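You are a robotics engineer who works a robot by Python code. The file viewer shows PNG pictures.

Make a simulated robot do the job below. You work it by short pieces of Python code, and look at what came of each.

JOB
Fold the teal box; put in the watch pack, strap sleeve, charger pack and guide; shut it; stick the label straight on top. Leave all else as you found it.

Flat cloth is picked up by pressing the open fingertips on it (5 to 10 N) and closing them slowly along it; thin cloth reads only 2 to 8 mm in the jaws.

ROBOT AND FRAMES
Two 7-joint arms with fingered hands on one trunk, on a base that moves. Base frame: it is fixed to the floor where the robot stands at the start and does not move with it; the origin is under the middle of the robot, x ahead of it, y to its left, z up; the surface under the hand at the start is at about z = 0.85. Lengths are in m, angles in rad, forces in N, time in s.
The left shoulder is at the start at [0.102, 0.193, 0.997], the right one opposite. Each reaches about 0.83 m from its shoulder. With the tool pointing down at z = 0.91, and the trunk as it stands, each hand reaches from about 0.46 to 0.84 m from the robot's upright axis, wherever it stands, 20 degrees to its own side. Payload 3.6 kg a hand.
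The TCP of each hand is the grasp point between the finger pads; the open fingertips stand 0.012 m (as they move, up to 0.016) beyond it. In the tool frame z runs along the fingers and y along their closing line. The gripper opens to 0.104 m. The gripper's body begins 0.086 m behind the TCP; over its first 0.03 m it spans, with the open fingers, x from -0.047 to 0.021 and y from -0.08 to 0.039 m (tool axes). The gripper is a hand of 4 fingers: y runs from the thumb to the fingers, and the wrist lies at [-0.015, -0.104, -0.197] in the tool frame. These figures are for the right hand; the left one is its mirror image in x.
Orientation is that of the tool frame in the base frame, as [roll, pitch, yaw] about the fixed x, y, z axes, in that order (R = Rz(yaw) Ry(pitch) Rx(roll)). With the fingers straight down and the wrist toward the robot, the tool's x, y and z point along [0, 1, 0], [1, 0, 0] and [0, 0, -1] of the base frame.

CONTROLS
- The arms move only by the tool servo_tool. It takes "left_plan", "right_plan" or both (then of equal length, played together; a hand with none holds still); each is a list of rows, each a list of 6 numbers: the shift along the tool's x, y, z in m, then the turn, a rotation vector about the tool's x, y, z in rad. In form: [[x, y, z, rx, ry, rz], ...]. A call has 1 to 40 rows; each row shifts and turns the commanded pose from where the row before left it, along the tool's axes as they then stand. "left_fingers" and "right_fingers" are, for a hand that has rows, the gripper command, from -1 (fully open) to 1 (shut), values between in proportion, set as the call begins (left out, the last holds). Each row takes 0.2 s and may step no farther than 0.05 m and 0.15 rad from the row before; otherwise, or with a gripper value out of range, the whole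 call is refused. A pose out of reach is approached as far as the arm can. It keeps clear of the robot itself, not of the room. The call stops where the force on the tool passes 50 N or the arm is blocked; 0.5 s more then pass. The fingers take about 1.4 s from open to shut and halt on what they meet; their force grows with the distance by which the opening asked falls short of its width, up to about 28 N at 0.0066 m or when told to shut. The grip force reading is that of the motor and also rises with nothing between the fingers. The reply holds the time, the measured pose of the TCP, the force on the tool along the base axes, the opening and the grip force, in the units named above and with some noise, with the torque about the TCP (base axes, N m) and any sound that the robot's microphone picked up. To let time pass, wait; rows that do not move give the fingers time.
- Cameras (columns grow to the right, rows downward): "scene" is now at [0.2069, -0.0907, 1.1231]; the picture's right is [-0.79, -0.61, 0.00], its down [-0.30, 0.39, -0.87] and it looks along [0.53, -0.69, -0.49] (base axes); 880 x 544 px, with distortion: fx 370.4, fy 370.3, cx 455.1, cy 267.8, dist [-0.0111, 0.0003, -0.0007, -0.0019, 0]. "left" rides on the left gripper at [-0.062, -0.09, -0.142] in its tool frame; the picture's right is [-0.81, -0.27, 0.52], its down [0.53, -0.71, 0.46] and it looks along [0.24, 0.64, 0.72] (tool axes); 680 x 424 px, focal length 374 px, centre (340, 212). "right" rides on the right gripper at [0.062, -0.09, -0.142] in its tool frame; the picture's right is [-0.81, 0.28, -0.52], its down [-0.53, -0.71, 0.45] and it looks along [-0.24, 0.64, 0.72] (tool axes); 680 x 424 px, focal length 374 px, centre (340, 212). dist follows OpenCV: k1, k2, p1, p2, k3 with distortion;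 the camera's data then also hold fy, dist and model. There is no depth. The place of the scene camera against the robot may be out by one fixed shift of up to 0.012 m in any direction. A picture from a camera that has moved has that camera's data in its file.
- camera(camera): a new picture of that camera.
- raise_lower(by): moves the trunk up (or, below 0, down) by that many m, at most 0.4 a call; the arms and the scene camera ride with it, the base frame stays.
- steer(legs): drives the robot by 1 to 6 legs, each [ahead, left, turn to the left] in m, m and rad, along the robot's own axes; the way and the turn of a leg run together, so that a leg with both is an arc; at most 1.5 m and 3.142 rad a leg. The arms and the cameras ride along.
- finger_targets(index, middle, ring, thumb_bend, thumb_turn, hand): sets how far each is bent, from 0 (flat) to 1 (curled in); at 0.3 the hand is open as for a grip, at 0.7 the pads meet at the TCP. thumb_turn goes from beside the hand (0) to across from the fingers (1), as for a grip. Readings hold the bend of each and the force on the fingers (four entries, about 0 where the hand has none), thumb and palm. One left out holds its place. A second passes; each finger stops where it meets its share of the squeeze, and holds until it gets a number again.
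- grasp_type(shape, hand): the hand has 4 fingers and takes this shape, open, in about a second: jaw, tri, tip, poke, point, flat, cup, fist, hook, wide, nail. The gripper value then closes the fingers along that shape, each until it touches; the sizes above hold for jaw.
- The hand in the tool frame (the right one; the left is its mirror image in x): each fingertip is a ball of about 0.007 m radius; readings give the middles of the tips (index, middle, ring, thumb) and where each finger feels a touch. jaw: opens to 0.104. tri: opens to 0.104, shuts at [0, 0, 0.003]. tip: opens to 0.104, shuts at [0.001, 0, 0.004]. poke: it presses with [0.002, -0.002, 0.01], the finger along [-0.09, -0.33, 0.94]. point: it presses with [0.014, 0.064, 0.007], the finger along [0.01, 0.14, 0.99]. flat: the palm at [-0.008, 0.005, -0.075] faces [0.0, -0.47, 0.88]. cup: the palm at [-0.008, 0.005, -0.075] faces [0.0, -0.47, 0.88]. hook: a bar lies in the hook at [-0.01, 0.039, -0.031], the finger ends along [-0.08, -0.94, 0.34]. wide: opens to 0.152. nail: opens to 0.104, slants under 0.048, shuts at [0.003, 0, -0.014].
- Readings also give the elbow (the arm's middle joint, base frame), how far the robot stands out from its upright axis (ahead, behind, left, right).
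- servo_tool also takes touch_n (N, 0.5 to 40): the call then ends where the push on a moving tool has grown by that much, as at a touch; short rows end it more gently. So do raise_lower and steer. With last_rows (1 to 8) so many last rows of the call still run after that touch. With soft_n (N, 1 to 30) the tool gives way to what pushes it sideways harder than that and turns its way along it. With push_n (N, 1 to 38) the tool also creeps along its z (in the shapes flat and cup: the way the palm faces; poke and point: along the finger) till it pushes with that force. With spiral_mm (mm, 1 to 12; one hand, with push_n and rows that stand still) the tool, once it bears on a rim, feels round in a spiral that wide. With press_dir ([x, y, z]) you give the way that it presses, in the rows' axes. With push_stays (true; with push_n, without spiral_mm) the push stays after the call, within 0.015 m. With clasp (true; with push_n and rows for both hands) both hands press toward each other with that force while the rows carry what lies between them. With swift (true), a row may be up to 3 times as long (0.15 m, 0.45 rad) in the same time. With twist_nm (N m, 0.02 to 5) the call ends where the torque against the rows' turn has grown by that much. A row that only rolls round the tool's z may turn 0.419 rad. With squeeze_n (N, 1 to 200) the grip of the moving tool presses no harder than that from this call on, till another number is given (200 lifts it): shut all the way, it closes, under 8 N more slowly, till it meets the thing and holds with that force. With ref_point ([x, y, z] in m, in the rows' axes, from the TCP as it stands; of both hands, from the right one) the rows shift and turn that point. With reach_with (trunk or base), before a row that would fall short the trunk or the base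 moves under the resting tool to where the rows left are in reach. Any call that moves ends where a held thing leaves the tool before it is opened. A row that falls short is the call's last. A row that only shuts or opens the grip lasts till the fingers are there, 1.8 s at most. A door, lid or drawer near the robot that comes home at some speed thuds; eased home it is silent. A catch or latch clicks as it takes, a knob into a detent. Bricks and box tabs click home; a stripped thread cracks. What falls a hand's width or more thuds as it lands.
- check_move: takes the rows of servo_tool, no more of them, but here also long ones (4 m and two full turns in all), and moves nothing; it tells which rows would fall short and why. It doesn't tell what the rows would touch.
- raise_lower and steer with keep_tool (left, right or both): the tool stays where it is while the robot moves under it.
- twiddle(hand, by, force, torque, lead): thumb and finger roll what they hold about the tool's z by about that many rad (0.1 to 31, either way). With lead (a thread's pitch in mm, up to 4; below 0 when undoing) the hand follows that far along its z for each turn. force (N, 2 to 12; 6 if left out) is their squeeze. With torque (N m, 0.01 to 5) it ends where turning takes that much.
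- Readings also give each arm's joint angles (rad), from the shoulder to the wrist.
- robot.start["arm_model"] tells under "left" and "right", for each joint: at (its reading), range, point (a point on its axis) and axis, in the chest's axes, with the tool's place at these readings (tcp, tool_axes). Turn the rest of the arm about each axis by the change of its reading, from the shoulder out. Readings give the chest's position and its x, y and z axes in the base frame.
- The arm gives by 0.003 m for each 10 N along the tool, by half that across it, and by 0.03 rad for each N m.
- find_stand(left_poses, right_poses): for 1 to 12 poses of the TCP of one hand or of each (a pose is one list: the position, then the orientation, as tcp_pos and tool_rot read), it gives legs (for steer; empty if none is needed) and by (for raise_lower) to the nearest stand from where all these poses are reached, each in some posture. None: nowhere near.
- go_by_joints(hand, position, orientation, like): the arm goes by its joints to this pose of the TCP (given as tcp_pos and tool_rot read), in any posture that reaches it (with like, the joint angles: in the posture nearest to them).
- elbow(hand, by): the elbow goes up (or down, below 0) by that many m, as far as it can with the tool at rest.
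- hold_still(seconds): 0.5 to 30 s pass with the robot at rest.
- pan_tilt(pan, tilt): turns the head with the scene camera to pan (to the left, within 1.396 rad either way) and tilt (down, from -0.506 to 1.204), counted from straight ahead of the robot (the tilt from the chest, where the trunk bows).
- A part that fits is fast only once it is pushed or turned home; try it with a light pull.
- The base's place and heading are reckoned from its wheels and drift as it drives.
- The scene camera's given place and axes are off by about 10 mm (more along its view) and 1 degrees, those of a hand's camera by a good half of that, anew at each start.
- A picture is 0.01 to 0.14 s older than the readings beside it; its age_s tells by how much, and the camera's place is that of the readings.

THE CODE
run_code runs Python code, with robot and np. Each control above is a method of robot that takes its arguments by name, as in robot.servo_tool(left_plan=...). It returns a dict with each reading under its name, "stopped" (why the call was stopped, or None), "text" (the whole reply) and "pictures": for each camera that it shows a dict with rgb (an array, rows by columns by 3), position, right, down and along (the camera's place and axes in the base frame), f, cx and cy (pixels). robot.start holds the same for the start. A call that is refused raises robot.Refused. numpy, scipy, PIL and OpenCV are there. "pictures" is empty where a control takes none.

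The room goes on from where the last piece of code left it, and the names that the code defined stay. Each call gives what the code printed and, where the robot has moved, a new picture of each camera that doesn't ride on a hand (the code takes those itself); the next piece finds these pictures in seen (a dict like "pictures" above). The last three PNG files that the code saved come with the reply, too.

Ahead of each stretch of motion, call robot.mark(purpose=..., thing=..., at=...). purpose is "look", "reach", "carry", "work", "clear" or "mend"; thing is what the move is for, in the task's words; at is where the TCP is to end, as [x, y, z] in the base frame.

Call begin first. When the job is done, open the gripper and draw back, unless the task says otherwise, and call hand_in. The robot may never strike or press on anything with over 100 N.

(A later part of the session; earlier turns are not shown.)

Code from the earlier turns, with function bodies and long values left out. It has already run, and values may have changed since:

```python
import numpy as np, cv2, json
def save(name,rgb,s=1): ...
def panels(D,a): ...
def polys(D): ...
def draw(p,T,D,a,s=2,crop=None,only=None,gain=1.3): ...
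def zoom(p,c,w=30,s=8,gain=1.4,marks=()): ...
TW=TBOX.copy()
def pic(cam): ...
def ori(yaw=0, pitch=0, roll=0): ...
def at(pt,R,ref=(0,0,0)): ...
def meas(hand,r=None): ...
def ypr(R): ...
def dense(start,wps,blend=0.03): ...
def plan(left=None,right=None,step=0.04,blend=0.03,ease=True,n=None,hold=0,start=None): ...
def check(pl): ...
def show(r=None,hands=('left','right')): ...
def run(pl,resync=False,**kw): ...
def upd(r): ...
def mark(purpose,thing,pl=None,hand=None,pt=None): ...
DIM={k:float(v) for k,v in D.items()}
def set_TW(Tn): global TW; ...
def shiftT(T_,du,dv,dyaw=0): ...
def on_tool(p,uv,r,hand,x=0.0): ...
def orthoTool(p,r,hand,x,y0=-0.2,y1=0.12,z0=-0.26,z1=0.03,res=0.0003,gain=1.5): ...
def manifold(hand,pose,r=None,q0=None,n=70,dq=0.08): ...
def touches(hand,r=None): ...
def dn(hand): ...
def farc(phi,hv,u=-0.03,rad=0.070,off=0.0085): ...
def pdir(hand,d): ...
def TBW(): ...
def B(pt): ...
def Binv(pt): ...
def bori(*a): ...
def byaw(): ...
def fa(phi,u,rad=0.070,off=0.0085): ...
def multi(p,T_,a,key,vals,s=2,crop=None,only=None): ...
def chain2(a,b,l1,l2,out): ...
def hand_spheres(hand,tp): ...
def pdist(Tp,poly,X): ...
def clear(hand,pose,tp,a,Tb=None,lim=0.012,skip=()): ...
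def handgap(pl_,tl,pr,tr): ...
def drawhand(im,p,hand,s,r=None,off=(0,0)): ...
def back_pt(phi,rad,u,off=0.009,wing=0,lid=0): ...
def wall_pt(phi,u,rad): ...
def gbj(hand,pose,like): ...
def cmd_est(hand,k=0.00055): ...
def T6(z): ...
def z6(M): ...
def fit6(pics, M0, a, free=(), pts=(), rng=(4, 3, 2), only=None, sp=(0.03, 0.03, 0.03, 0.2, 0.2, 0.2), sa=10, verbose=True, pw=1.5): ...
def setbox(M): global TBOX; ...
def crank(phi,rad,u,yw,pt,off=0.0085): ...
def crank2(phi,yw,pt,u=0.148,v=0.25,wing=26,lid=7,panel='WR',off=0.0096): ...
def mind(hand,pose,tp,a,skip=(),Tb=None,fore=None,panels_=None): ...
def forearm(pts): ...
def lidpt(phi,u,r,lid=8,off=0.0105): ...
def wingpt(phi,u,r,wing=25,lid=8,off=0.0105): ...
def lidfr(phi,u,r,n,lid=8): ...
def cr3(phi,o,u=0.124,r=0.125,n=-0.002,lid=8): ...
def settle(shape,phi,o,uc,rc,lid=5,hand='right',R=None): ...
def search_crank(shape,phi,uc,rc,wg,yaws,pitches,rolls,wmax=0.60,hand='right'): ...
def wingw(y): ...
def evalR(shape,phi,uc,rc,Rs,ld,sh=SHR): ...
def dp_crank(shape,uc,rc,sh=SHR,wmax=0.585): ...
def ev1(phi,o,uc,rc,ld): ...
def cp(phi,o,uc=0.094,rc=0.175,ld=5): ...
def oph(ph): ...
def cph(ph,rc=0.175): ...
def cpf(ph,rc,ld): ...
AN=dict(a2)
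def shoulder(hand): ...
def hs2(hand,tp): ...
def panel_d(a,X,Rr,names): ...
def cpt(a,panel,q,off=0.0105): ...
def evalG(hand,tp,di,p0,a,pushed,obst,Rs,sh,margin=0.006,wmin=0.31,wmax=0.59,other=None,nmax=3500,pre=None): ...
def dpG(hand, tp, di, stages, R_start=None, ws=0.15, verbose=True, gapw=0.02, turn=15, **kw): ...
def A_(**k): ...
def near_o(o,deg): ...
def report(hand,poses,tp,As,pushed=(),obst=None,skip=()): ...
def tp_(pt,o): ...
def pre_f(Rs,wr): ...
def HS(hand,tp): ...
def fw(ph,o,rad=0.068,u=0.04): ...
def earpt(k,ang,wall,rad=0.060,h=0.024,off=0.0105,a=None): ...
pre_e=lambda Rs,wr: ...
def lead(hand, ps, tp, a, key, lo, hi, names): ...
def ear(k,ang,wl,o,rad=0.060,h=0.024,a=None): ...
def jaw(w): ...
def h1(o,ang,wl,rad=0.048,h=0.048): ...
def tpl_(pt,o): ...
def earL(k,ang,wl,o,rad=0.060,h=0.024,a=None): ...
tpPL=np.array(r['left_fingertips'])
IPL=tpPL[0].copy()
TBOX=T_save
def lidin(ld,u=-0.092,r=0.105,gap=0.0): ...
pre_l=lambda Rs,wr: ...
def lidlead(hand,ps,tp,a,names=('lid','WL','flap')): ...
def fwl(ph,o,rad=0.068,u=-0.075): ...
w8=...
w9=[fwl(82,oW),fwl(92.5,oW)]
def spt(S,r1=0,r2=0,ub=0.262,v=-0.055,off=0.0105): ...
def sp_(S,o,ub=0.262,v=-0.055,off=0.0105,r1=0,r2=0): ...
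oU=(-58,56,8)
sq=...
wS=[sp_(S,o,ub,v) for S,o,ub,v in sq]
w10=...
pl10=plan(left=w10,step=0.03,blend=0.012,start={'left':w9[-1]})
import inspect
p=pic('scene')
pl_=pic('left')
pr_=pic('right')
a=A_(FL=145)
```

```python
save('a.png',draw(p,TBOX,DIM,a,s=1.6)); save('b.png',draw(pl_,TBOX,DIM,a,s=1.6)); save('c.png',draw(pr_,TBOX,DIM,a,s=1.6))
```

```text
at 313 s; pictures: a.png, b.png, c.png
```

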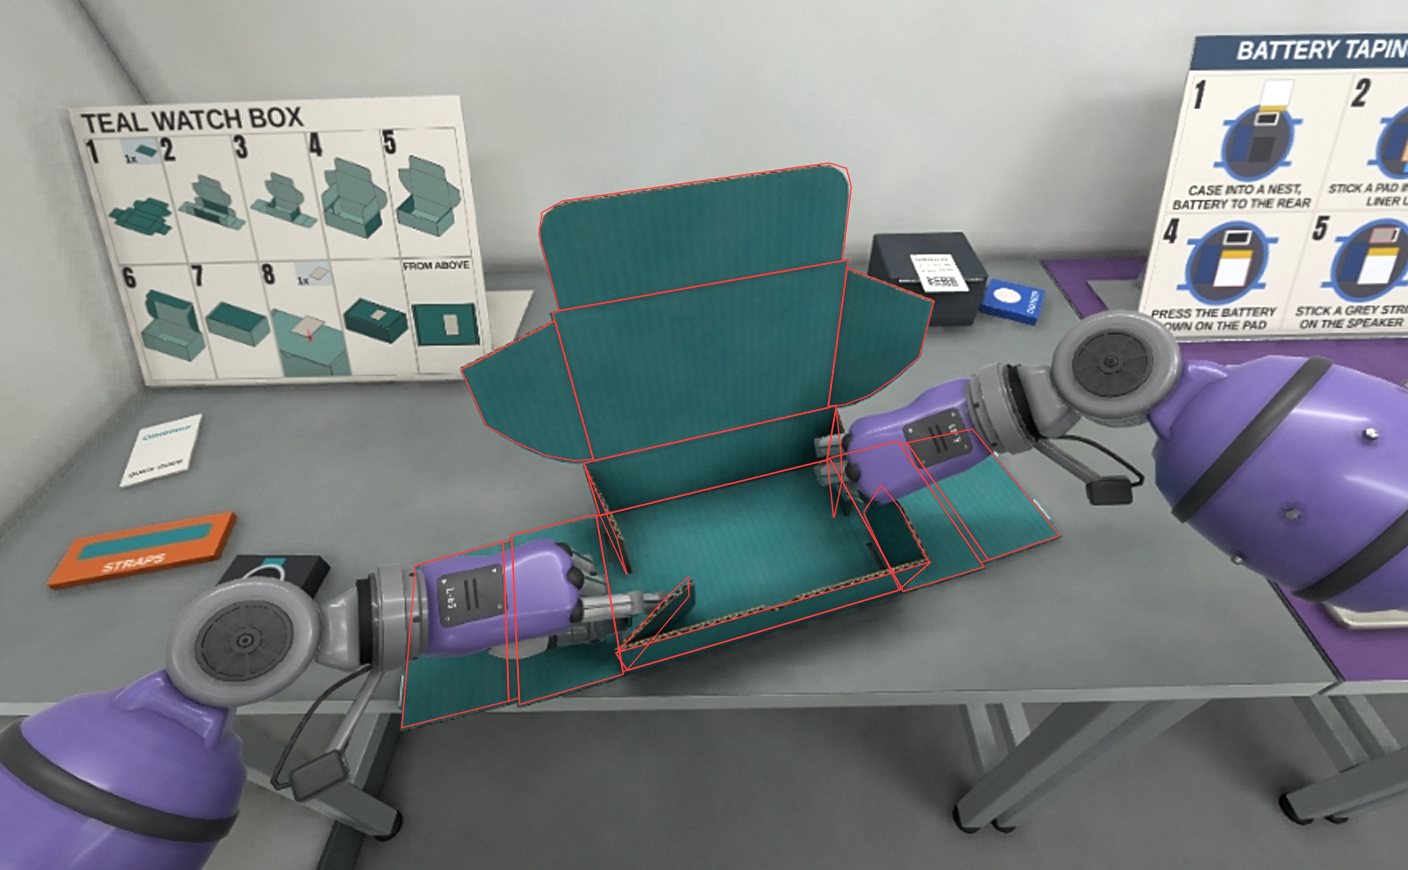

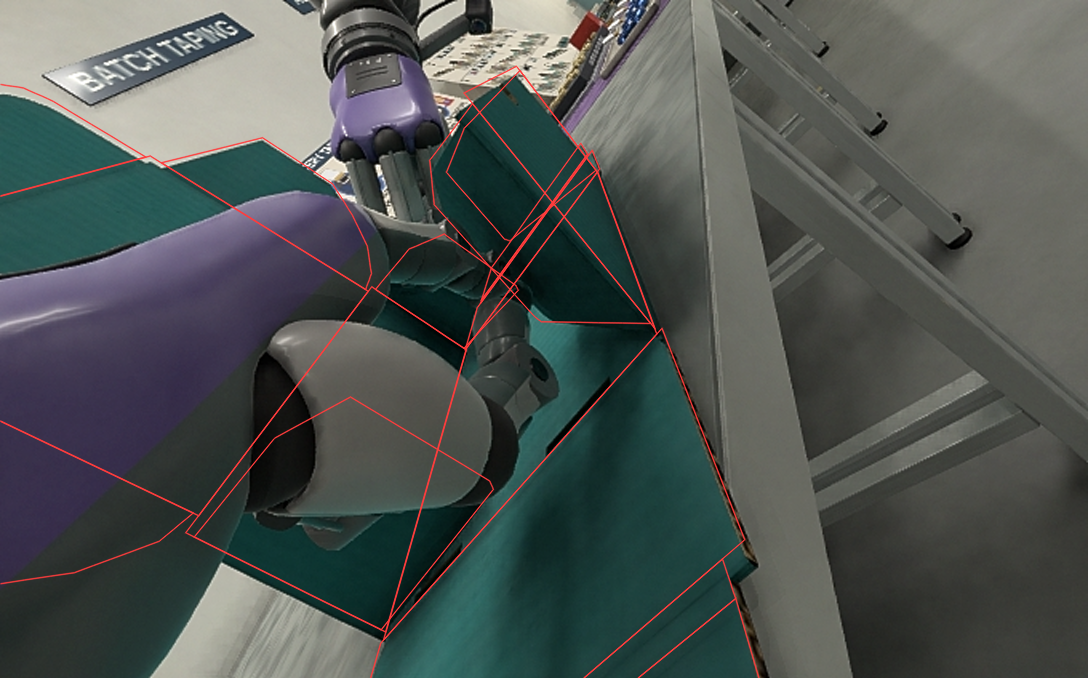

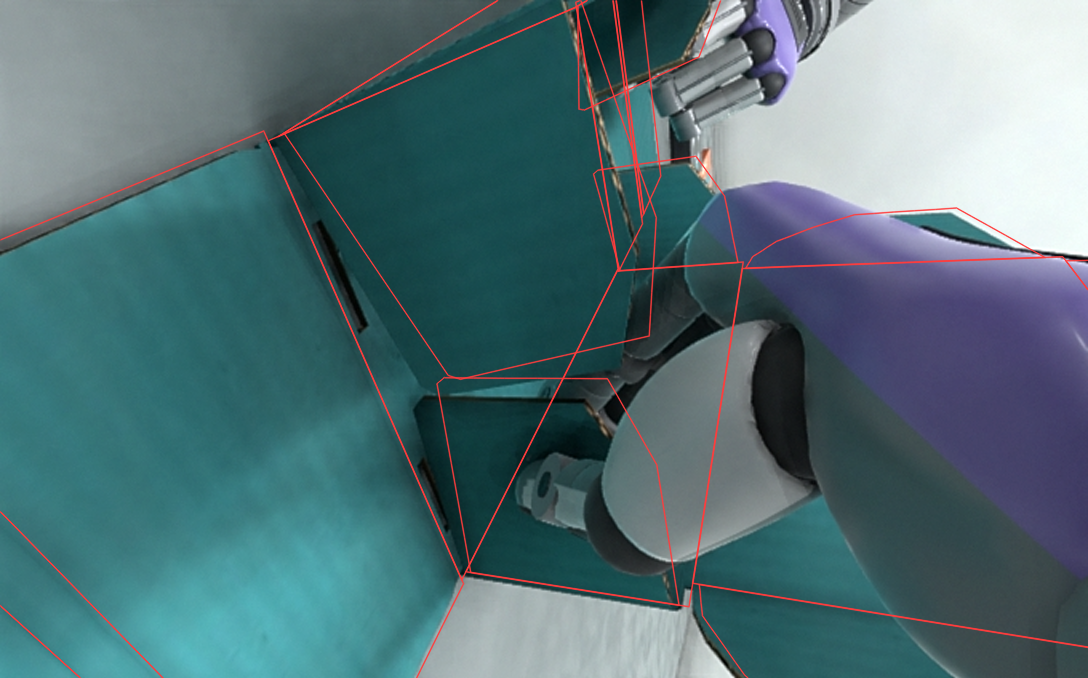

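```python
pl=plan(left=w8+w9,step=0.03,blend=0.015)
check(pl)
mark('work','teal box: front wall upright',pl,'left')
r=run(pl); show(r)
p=pic('scene'); pl_=pic('left'); pr_=pic('right')
a=A_(F=92,FL=88)
save('a.png',draw(p,TBOX,DIM,a,s=2.4,crop=(220,700,80,480))); save('b.png',draw(pl_,TBOX,DIM,a,s=1.6)); save('c.png',draw(pr_,TBOX,DIM,a,s=1.6))
```

```text
left 11 every row is in reach | left fingertips at the last pose, as now bent (base frame): [[0.458, -0.237, 0.922], [0.534, -0.182, 0.921], [0.55, -0.187, 0.926], [0.482, -0.202, 0.919]]
t 315.9 stopped: None {'left_touch': [[-0.0084, 0.0635, 0.0018], None, None, None], 'right_still pressing with': 20, 'right_touch': [[0.0069, 0.0017, 0.0042], [-0.0088, -0.0015, 0.0018], [-0.0259, -0.0057, -0.0025], [0.0005, -0.0033, 0.0031]], "left joints allow a turn about the tool's z of": [4.538, -0.873]}
  left tcp [ -70.2 -152.7   32.5] cmd err [ 0.  -1.3  0.2] ypr [-53.8  41.7  10. ] F [-0.3 -0.8 -0.2] gap 0.0001 ff [0.3, 0.0, 0.1, 0.0, 0.0, 0.1] bend [0.28, 1.0, 1.0, 0.98, 0.87]
     tips [[-19.2, -143.0, 71.5], [-106.5, -176.7, 72.3], [-120.5, -167.9, 76.6], [-52.0, -169.2, 69.9]] elbow [-327. -555.  113.] q [ 0.    0.58 -0.09  2.2   1.58 -0.62 -1.31]
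  right tcp [117.2  21.2  47.2] cmd err [0.2 0.  0.5] ypr [120.9  -0.3 -41.4] F [ 3.3  1.3 20.4] gap 0.0001 ff [20.2, 6.3, 0.9, 0.0, 30.8, 0.1] bend [0.7, 0.71, 0.72, 0.68, 1.0]
     tips [[113.6, 17.4, 39.9], [110.5, 28.0, 51.4], [107.5, 38.7, 65.8], [123.0, 25.4, 44.7]] elbow [ 430. -263.  213.] q [ 1.18  0.84 -0.93  1.66  1.76 -0.93 -1.9 ]
at 316 s; pictures: scene, a.png, b.png, c.png
```

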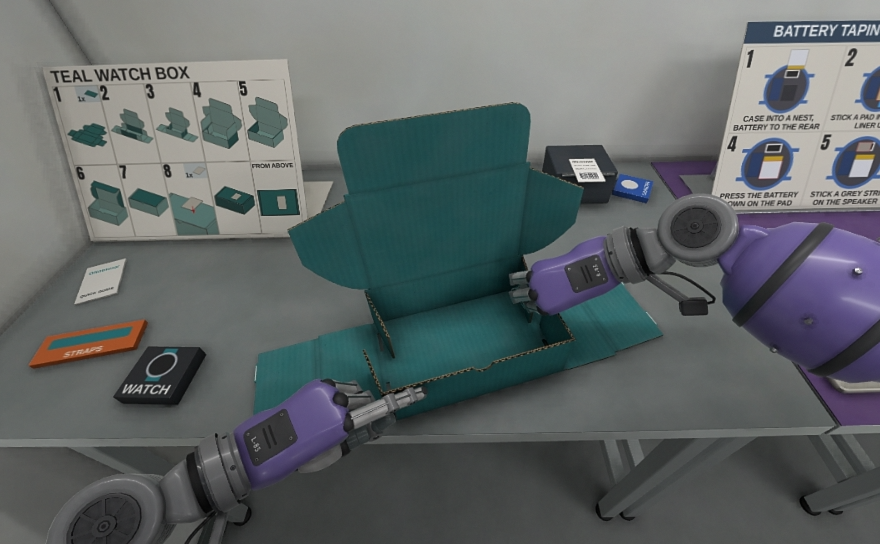

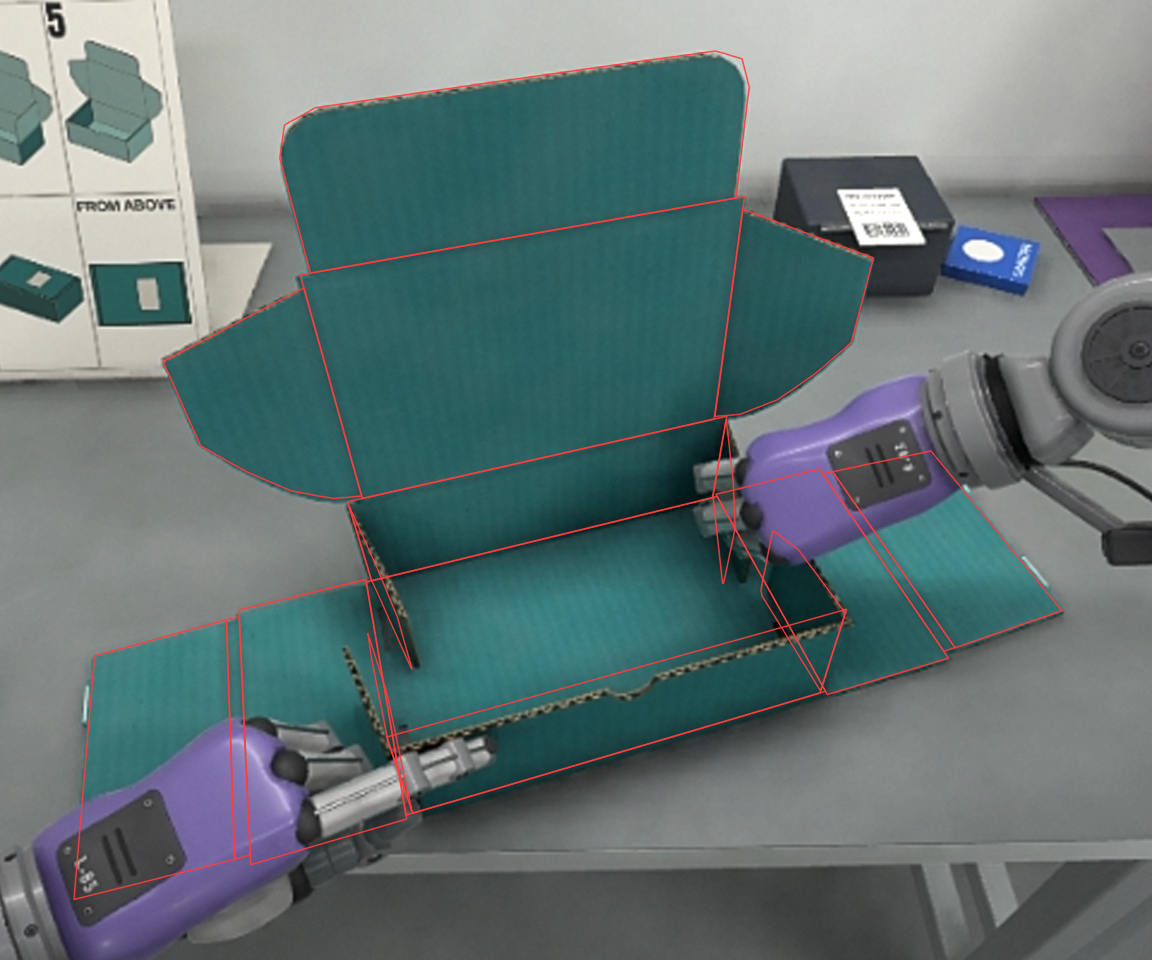

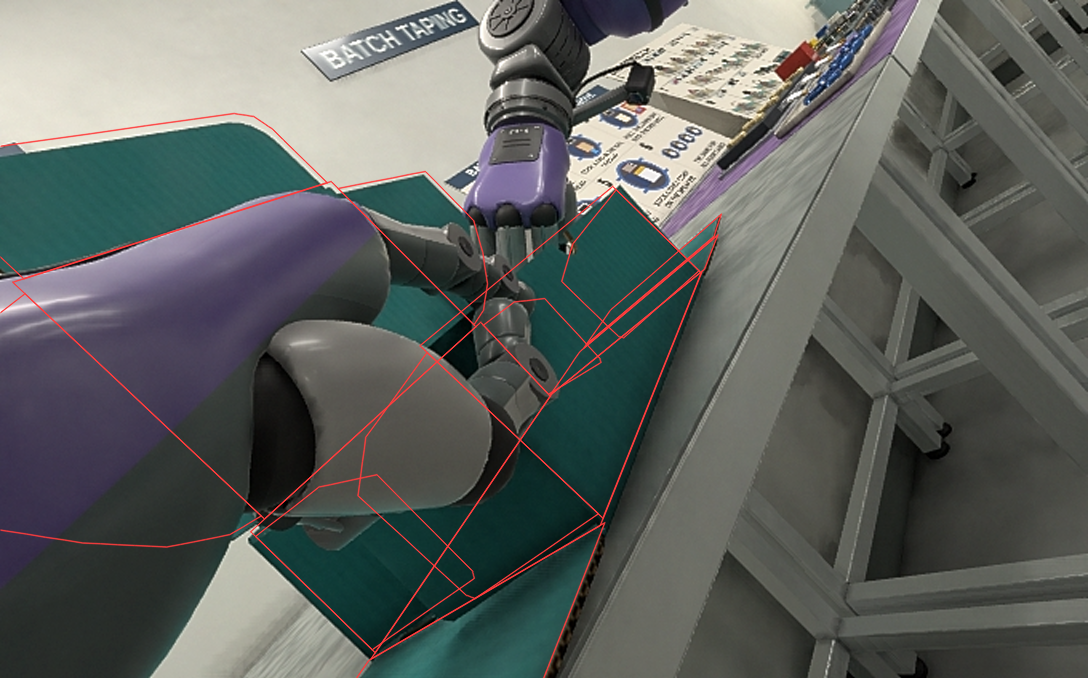

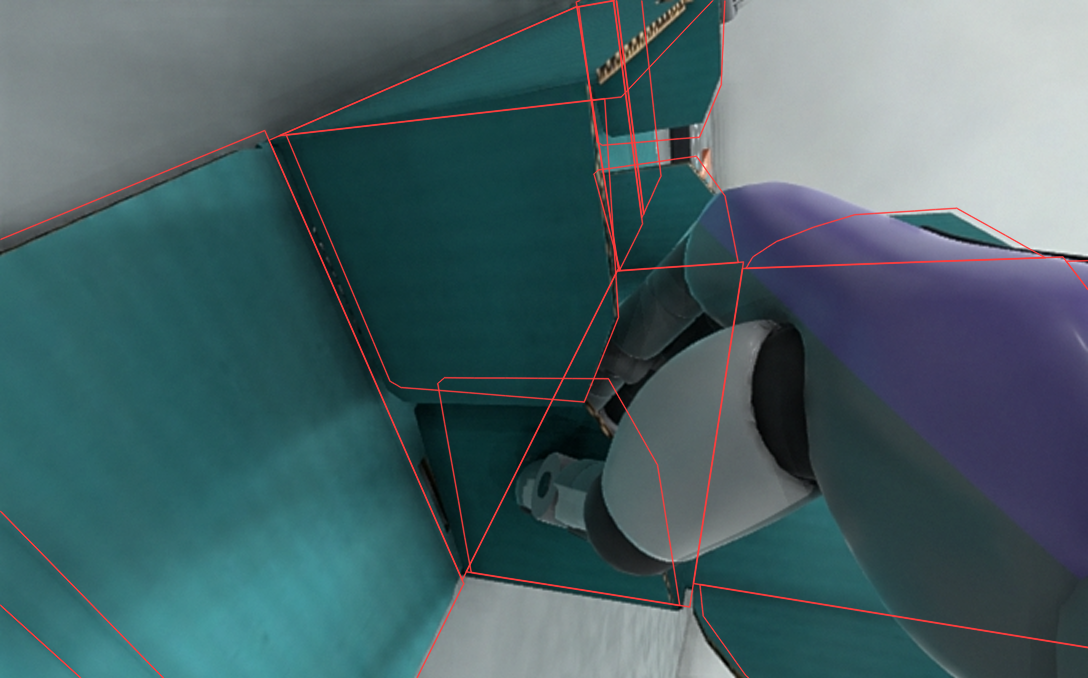

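```python
Tb_=np.linalg.inv(TW)@TBOX
M,aa=fit6([p,pr_,pl_],Tb_,A_(F=89,FL=80,BL=102),free=('F','FL','BL','Bk','lid'),rng=(5,3,2),sa=3)
M2,aa2=fit6([p],Tb_,A_(F=89,FL=80,BL=102),free=('F','FL','BL','Bk','lid'),rng=(5,3,2),sa=3)
print(z6(Tb_)*[1000,1000,1000,57.3,57.3,57.3])
a=A_(F=84,FL=80,BL=102)
report('left',w10,tpPL,[a]*4,pushed=('R2L',),obst=('F','FL','SL','base'))
for ps in w10+wS[:3]:
    b=ps[0]+ps[1]@IPL; print((b*1000).round(1), 'beyond edge', round((-0.1604+0.0455*b[0]-b[1])*1000,1))
save('a.png',draw(p,TW@M,DIM,aa,s=3,crop=(230,680,200,480)))
```

```text
base at [ 24.1 -36.6  -0.1] yaw,roll,pitch [18.6 -0.  -0.1] {'F': 87.3, 'FL': 79.7, 'BL': 106.2, 'Bk': 92.5, 'lid': -3.4} n [93, 20, 26] rms 0.86
base at [ 24.1 -37.8   3.1] yaw,roll,pitch [18.4 -0.1 -0.8] {'F': 83.9, 'FL': 80.0, 'BL': 102.0, 'Bk': 94.0, 'lid': -3.5} n [100] rms 0.54
[ 24.     -37.2      3.      18.5514   0.       0.    ]
   [ -90. -107.   58.] [-51.4  44.   10. ] (np.float64(50.2), 'index_tip:table') (np.float64(14.7), 'index_tip:F') [-0.1  0.5 -0.   2.2  1.7 -0.6 -1.5] 0.0 [0.328]
   [-200. -125.   20.] [-44.4  52.    9. ] (np.float64(40.1), 'ring:R2L') (np.float64(42.2), 'index_tip:SL') [-0.3  0.4  0.3  1.9  2.2 -1.  -2.1] 0.0 [0.397]
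   [-262. -100.  -16.] [-39.5  56.    8. ] (np.float64(25.4), 'index_tip:R2L') (np.float64(63.8), 'index_tip:SL') [-0.2  0.4  0.3  1.6  2.4 -1.2 -2.2] 0.0 [0.466]
   [-268.  -64.  -14.] [-39.5  56.    8. ] (np.float64(-0.2), 'index_tip:R2L') (np.float64(65.9), 'index_tip:SL') [-0.1  0.4  0.3  1.5  2.4 -1.2 -2.2] 0.0 [0.478]
[ -27.1 -167.7   57.7] beyond edge 6.1
[-125.8 -219.3   20. ] beyond edge 53.2
[-192.6 -215.4  -16. ] beyond edge 46.2
[-209.7 -183.1  -13.5] beyond edge 13.2
[-210.  -182.2   -7.5] beyond edge 12.2
[-210.  -180.1    8.1] beyond edge 10.1
[-207.4 -175.    28.3] beyond edge 5.1
at 316 s; pictures: a.png
```

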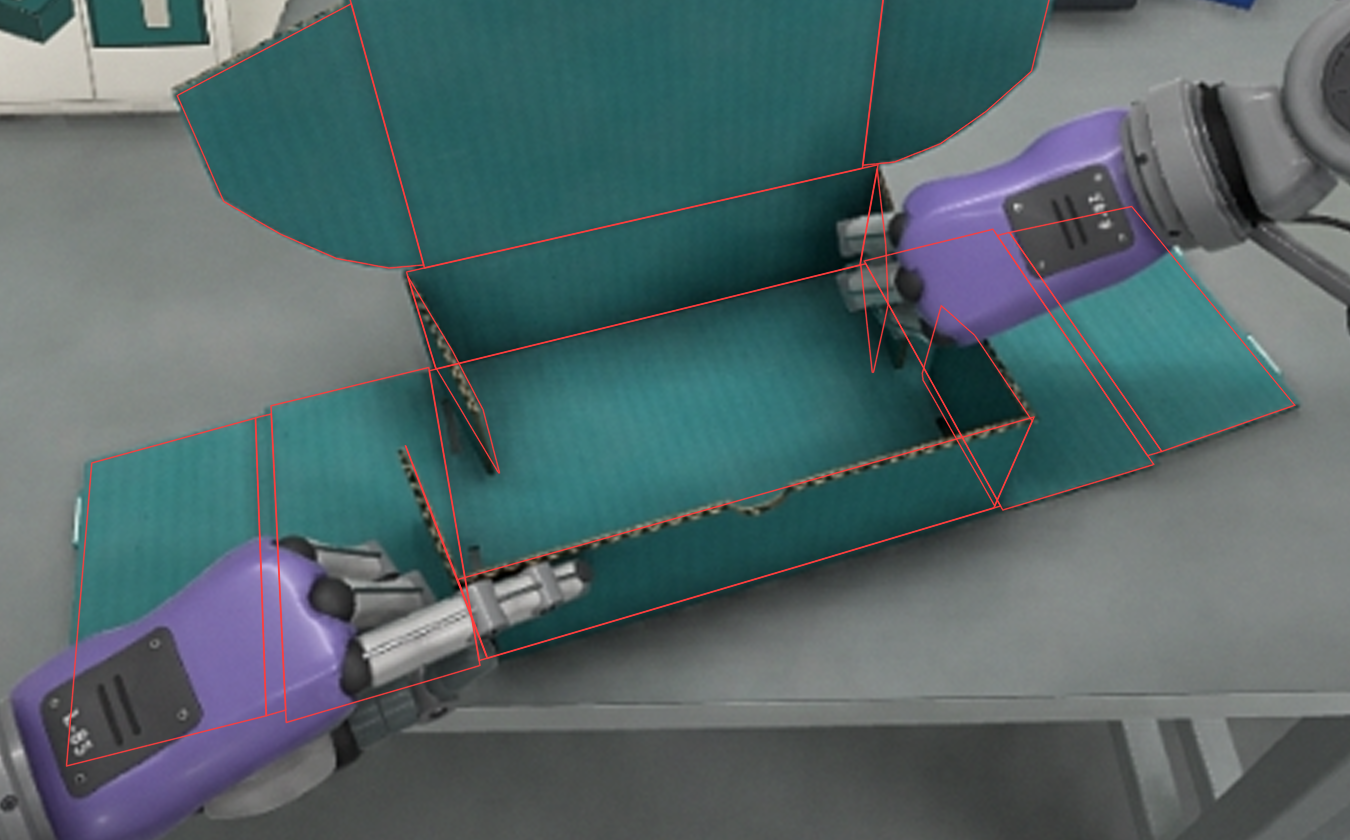

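```python
w10b=w10[:3]+[tpl_((-0.268,-0.066,-0.015),(-58,56,8))]
pl=plan(left=w10b,step=0.035,blend=0.02)
check(pl)
mark('reach','teal box: left side wall',pl,'left')
r=run(pl); show(r)
p=pic('scene'); pl_=pic('left'); pr_=pic('right')
a=A_(F=83,FL=80,BL=102)
save('a.png',draw(p,TBOX,DIM,a,s=2.4,crop=(180,700,80,500))); save('b.png',draw(pl_,TBOX,DIM,a,s=1.6)); save('c.png',draw(pr_,TBOX,DIM,a,s=1.6))
```

```text
left 10 every row is in reach | left fingertips at the last pose, as now bent (base frame): [[0.63, -0.148, 0.835], [0.692, -0.081, 0.813], [0.709, -0.083, 0.816], [0.646, -0.111, 0.823]]
t 318.3 stopped: None {'right_still pressing with': 20, 'right_touch': [[0.0063, 0.002, 0.0042], [-0.0083, -0.0018, 0.0011], [-0.0265, -0.0061, -0.0027], [-0.0002, -0.0029, 0.0027]], "left joints allow a turn about the tool's z of": [1.571, -2.269]}
  left tcp [-249.5 -199.6  -63.3] cmd err [-2.1 -1.   1.4] ypr [-39.8  55.9   8.4] F [ 0.2 -0.4 -0.6] gap 0.0957 ff [0.1, 0.1, 0.0, 0.0, 0.0, 0.1] bend [0.29, 1.0, 1.0, 0.98, 0.87]
     tips [[-212.0, -185.5, -14.0], [-286.3, -236.1, -35.3], [-302.4, -230.9, -32.9], [-235.2, -218.3, -25.3]] elbow [-279. -585.  101.] q [-0.08  0.38  0.35  1.5   2.33 -1.21 -2.18]
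  right tcp [117.1  21.3  47.1] cmd err [0.1 0.1 0.4] ypr [120.9  -0.3 -41.4] F [ 3.8  0.6 19.7] gap 0.0001 ff [20.1, 6.4, 0.8, 0.0, 30.7, 0.0] bend [0.7, 0.71, 0.72, 0.68, 1.0]
     tips [[113.5, 17.4, 39.8], [110.4, 28.0, 51.3], [107.4, 38.7, 65.7], [122.9, 25.4, 44.6]] elbow [ 430. -263.  213.] q [ 1.18  0.84 -0.93  1.66  1.76 -0.93 -1.9 ]
at 318 s; pictures: scene, a.png, b.png, c.png
```

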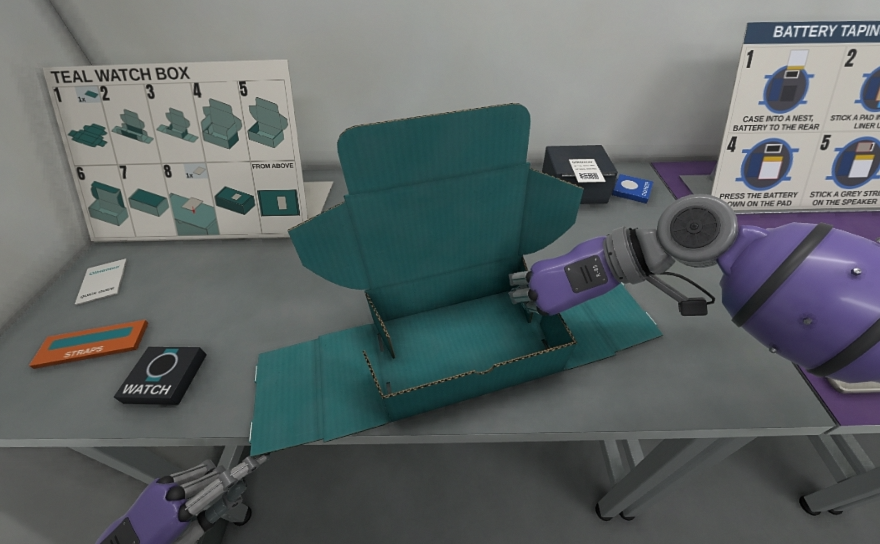

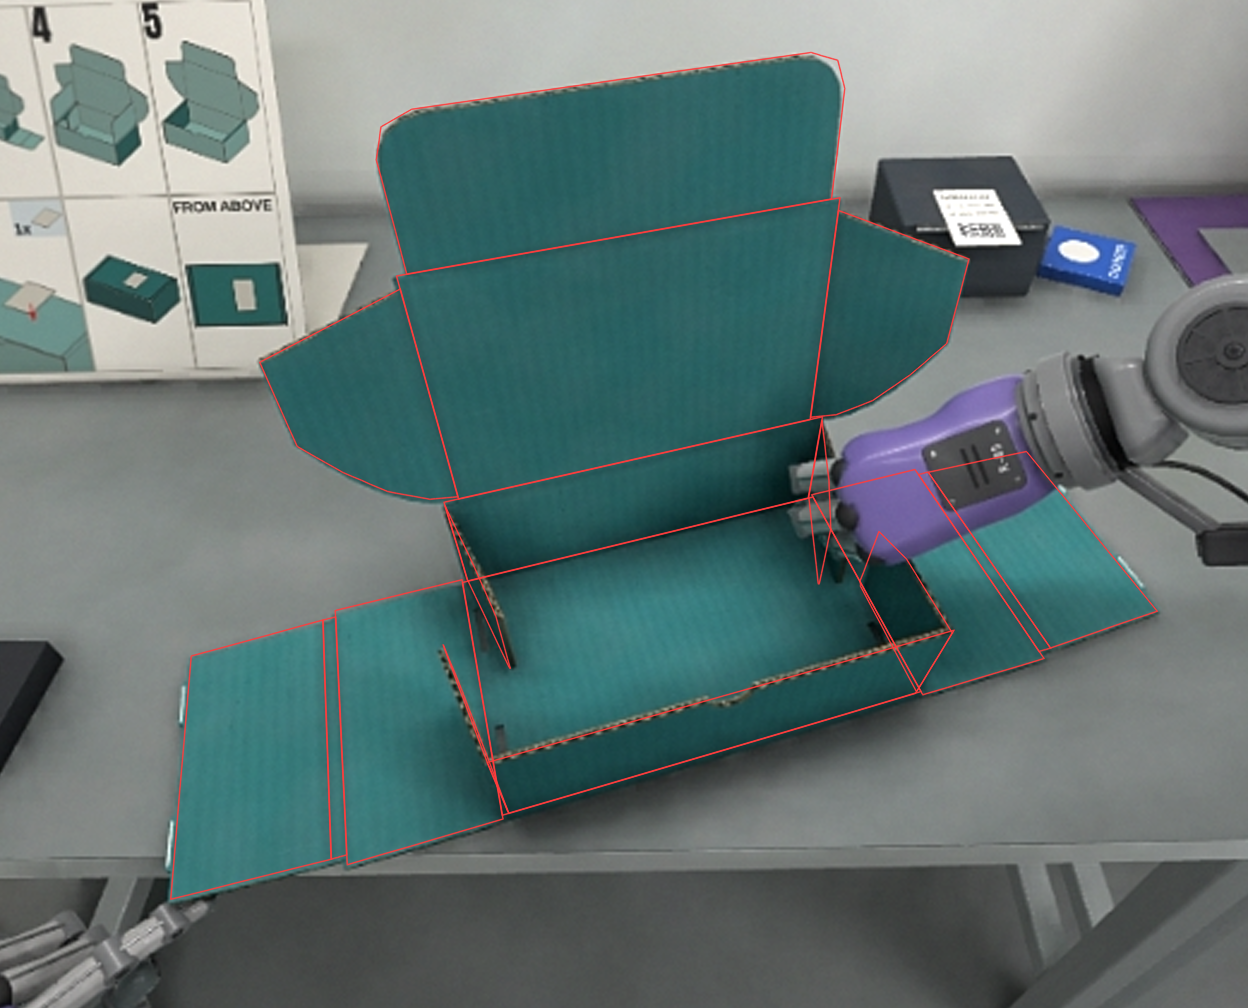

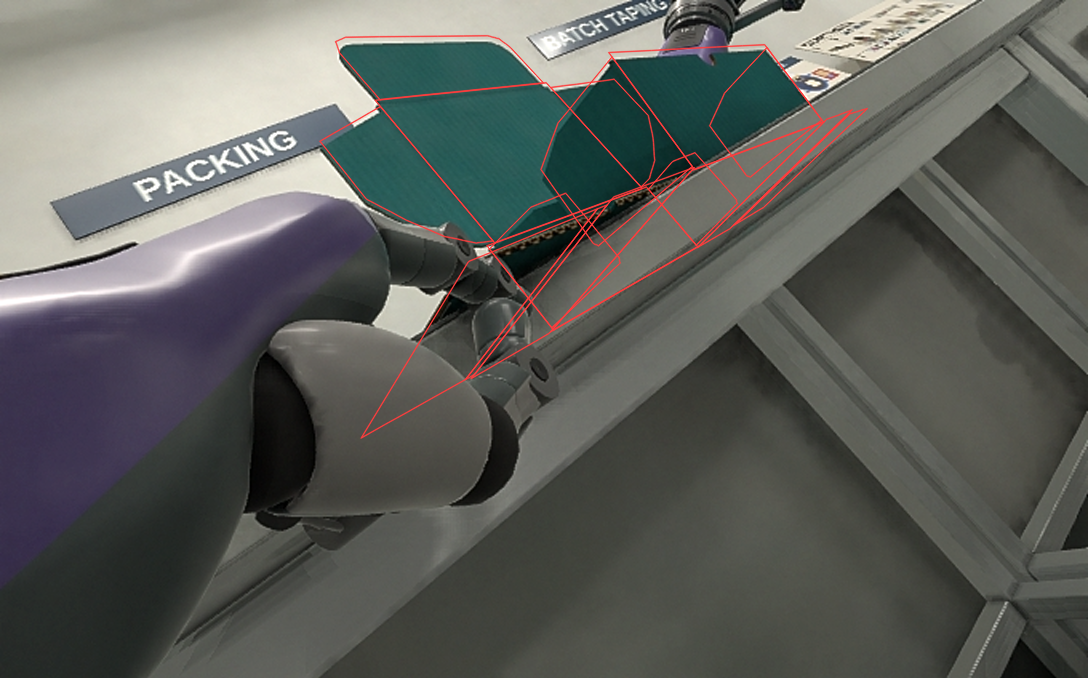

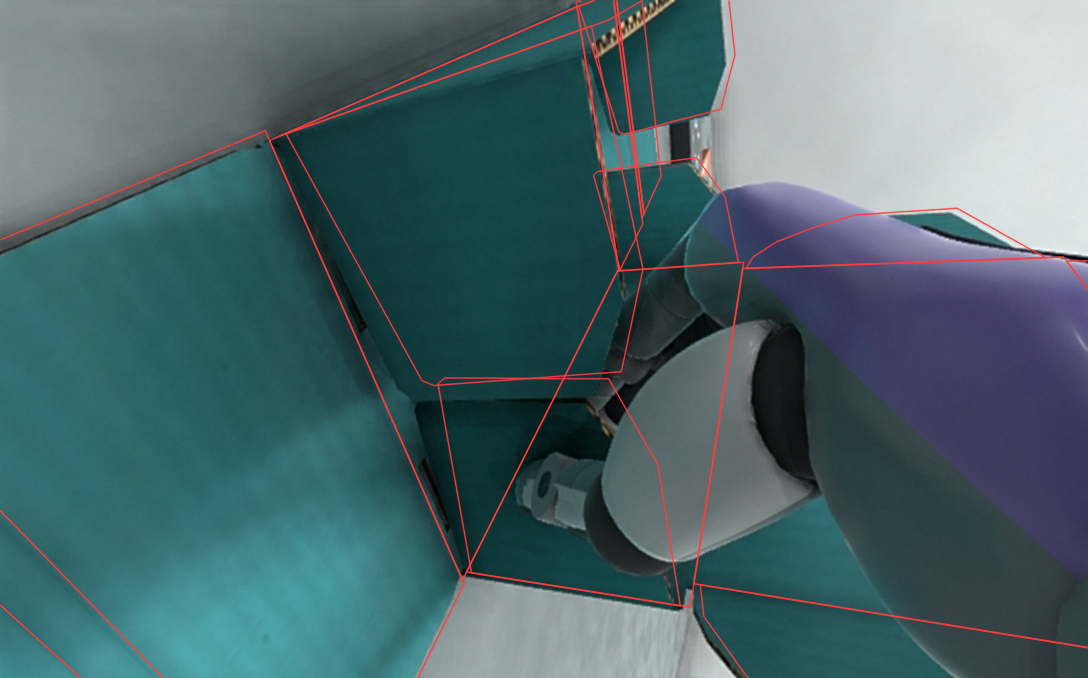

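```python
AN.update(F=83,FL=80,BL=102)
pl=plan(left=wS[:7],step=0.02,blend=0.012)
check(pl)
mark('work','teal box: fold left side wall up',pl,'left')
r=run(pl); show(r)
p=pic('scene'); pl_=pic('left'); pr_=pic('right')
a=A_(SL=60)
save('a.png',draw(p,TBOX,DIM,a,s=2.4,crop=(180,700,80,500))); save('b.png',draw(pl_,TBOX,DIM,a,s=1.6)); save('c.png',draw(pr_,TBOX,DIM,a,s=1.6))
```

```text
left 11 every row is in reach | left fingertips at the last pose, as now bent (base frame): [[0.591, -0.214, 0.969], [0.671, -0.173, 0.946], [0.686, -0.181, 0.947], [0.617, -0.184, 0.96]]
t 321.0 stopped: None {'left_touch': [[-0.0181, 0.0701, 0.005], None, None, None], 'right_still pressing with': 20, 'right_touch': [[0.0079, 0.0016, 0.0037], [-0.0087, -0.0018, 0.0011], [-0.0253, -0.0056, -0.003], [-0.0006, -0.0026, 0.0034]], "left joints allow a turn about the tool's z of": [2.094, -1.92]}
  left tcp [-193.6 -137.3   69. ] cmd err [-2.  -1.6  0.1] ypr [-62.6  54.9  -0.1] F [-0.1 -0.1 -0.1] gap 0.0001 ff [0.9, 0.0, 0.0, 0.0, 0.1, 0.0] bend [0.28, 1.0, 1.0, 0.98, 0.87]
     tips [[-154.8, -132.2, 121.1], [-243.1, -152.9, 96.9], [-256.0, -141.7, 97.1], [-189.6, -154.6, 110.1]] elbow [-367. -510.  127.] q [ 0.14  0.7   0.15  1.76  2.34 -1.14 -1.62]
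  right tcp [117.1  21.3  47. ] cmd err [0.1 0.1 0.3] ypr [120.9  -0.3 -41.4] F [ 3.7  0.2 19.3] gap 0.0001 ff [20.0, 6.5, 0.8, 0.0, 30.8, 0.0] bend [0.7, 0.71, 0.72, 0.68, 1.0]
     tips [[113.5, 17.4, 39.7], [110.4, 28.0, 51.2], [107.4, 38.7, 65.6], [122.9, 25.4, 44.5]] elbow [ 430. -263.  213.] q [ 1.18  0.84 -0.93  1.66  1.76 -0.93 -1.89]
at 321 s; pictures: scene, a.png, b.png, c.png
```

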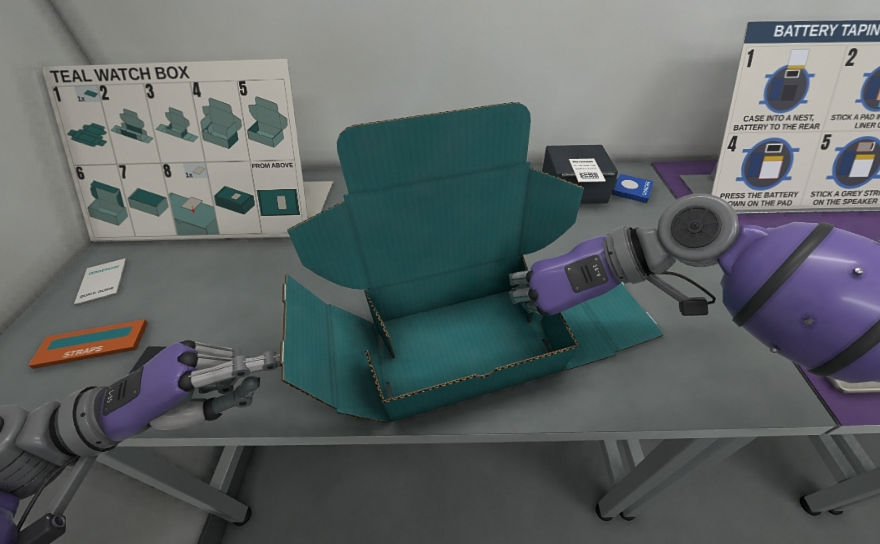

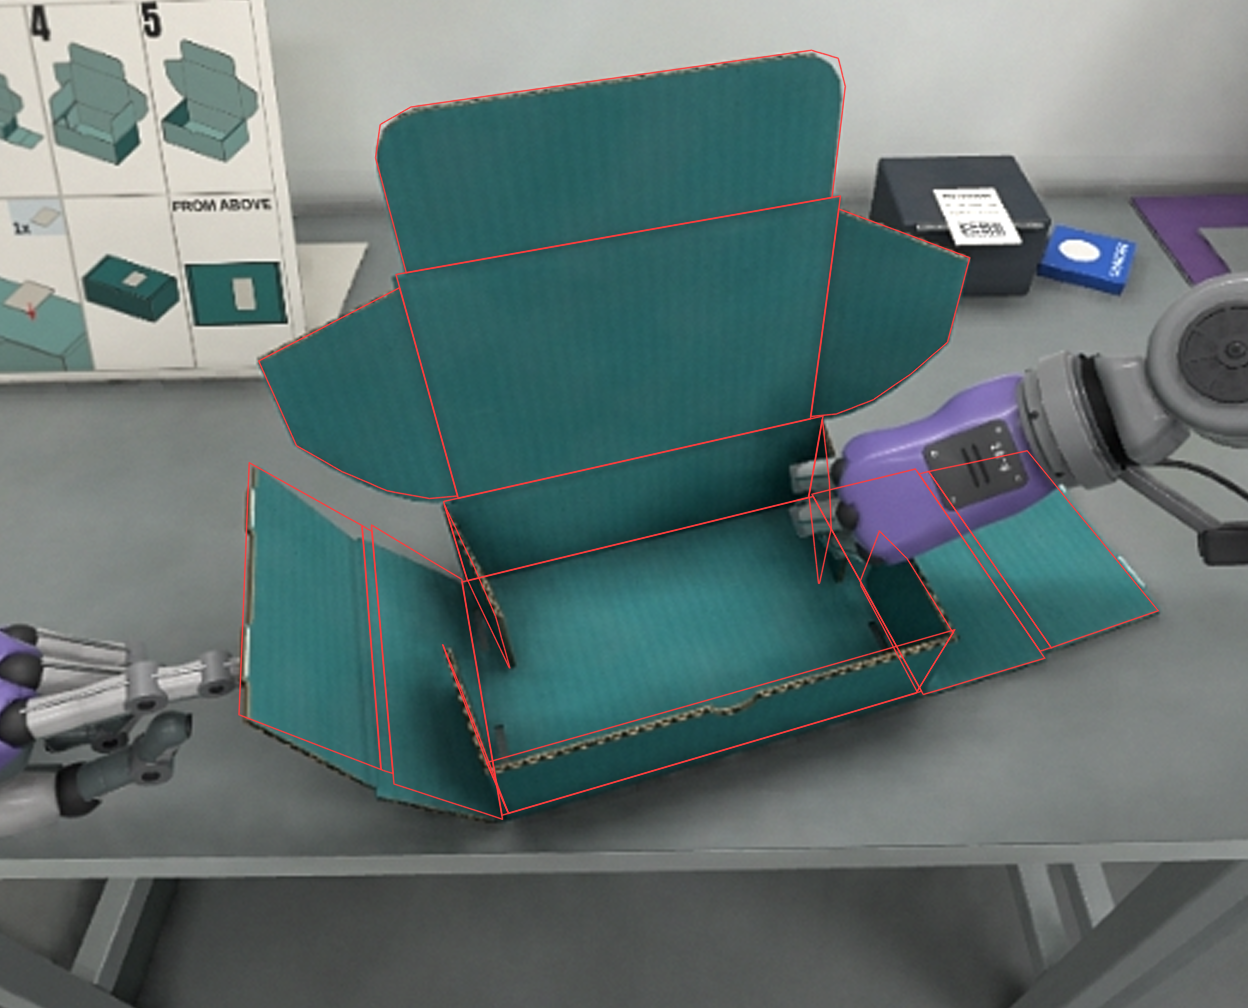

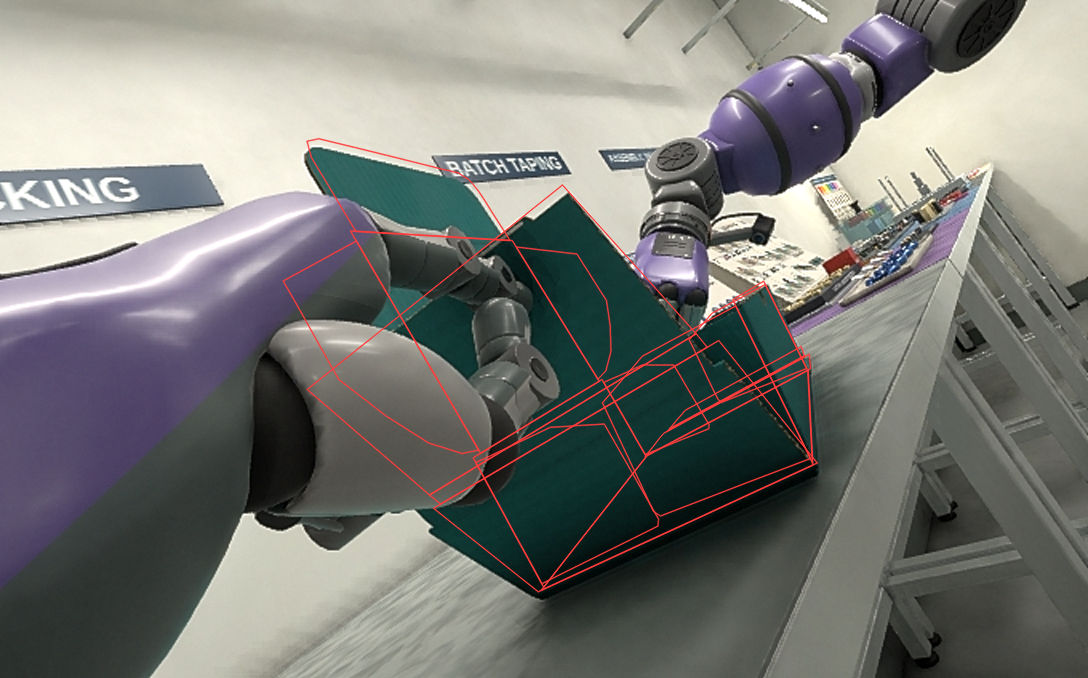

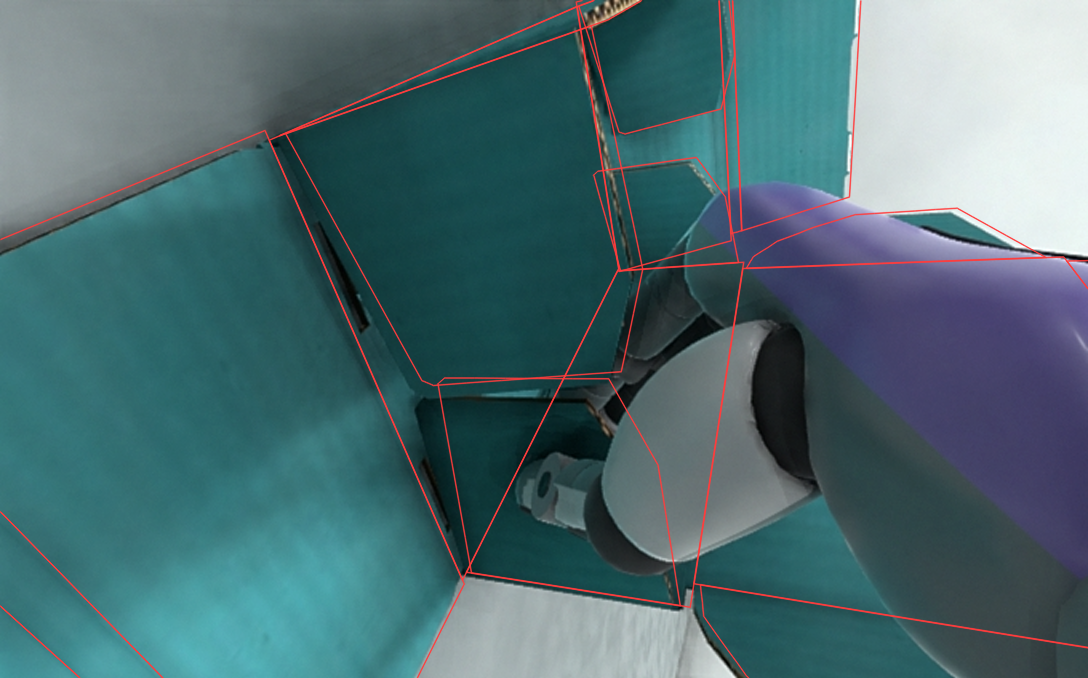

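```python
Tb_=np.linalg.inv(TW)@TBOX
M,aa=fit6([p,pr_,pl_],Tb_,A_(F=79,SL=53,R1L=7,R2L=7),free=('F','FL','BL','Bk','lid','SL','R1L','R2L','FR'),rng=(5,3,2),sa=3)
M2,aa2=fit6([p],Tb_,A_(F=79,SL=53,R1L=7,R2L=7),free=('F','FL','BL','Bk','lid','SL','R1L','R2L','FR'),rng=(5,3,2),sa=3,sp=(.002,.002,.0003,.02,.002,.002))
save('a.png',draw(p,TW@M2,DIM,aa2,s=4,crop=(260,600,240,440)))
save('b.png',draw(pl_,TW@M,DIM,aa,s=3,crop=(240,560,80,400)))
save('c.png',zoom(p,(380,370),w=70,s=7))
```

```text
base at [ 24.5 -36.6   0.4] yaw,roll,pitch [18.6 -0.2 -0.3] {'F': 78.4, 'FL': 80.0, 'BL': 102.0, 'Bk': 93.0, 'lid': -3.9, 'SL': 52.5, 'R1L': 8.0, 'R2L': 8.7, 'FR': 92.0} n [110, 11, 28] rms 0.65
base at [ 24.7 -38.    2.7] yaw,roll,pitch [18.7 -0.1 -0. ] {'F': 79.0, 'FL': 79.3, 'BL': 102.0, 'Bk': 93.3, 'lid': -3.4, 'SL': 52.6, 'R1L': 8.6, 'R2L': 8.7, 'FR': 92.0} n [113] rms 0.54
at 321 s; pictures: a.png, b.png, c.png
```

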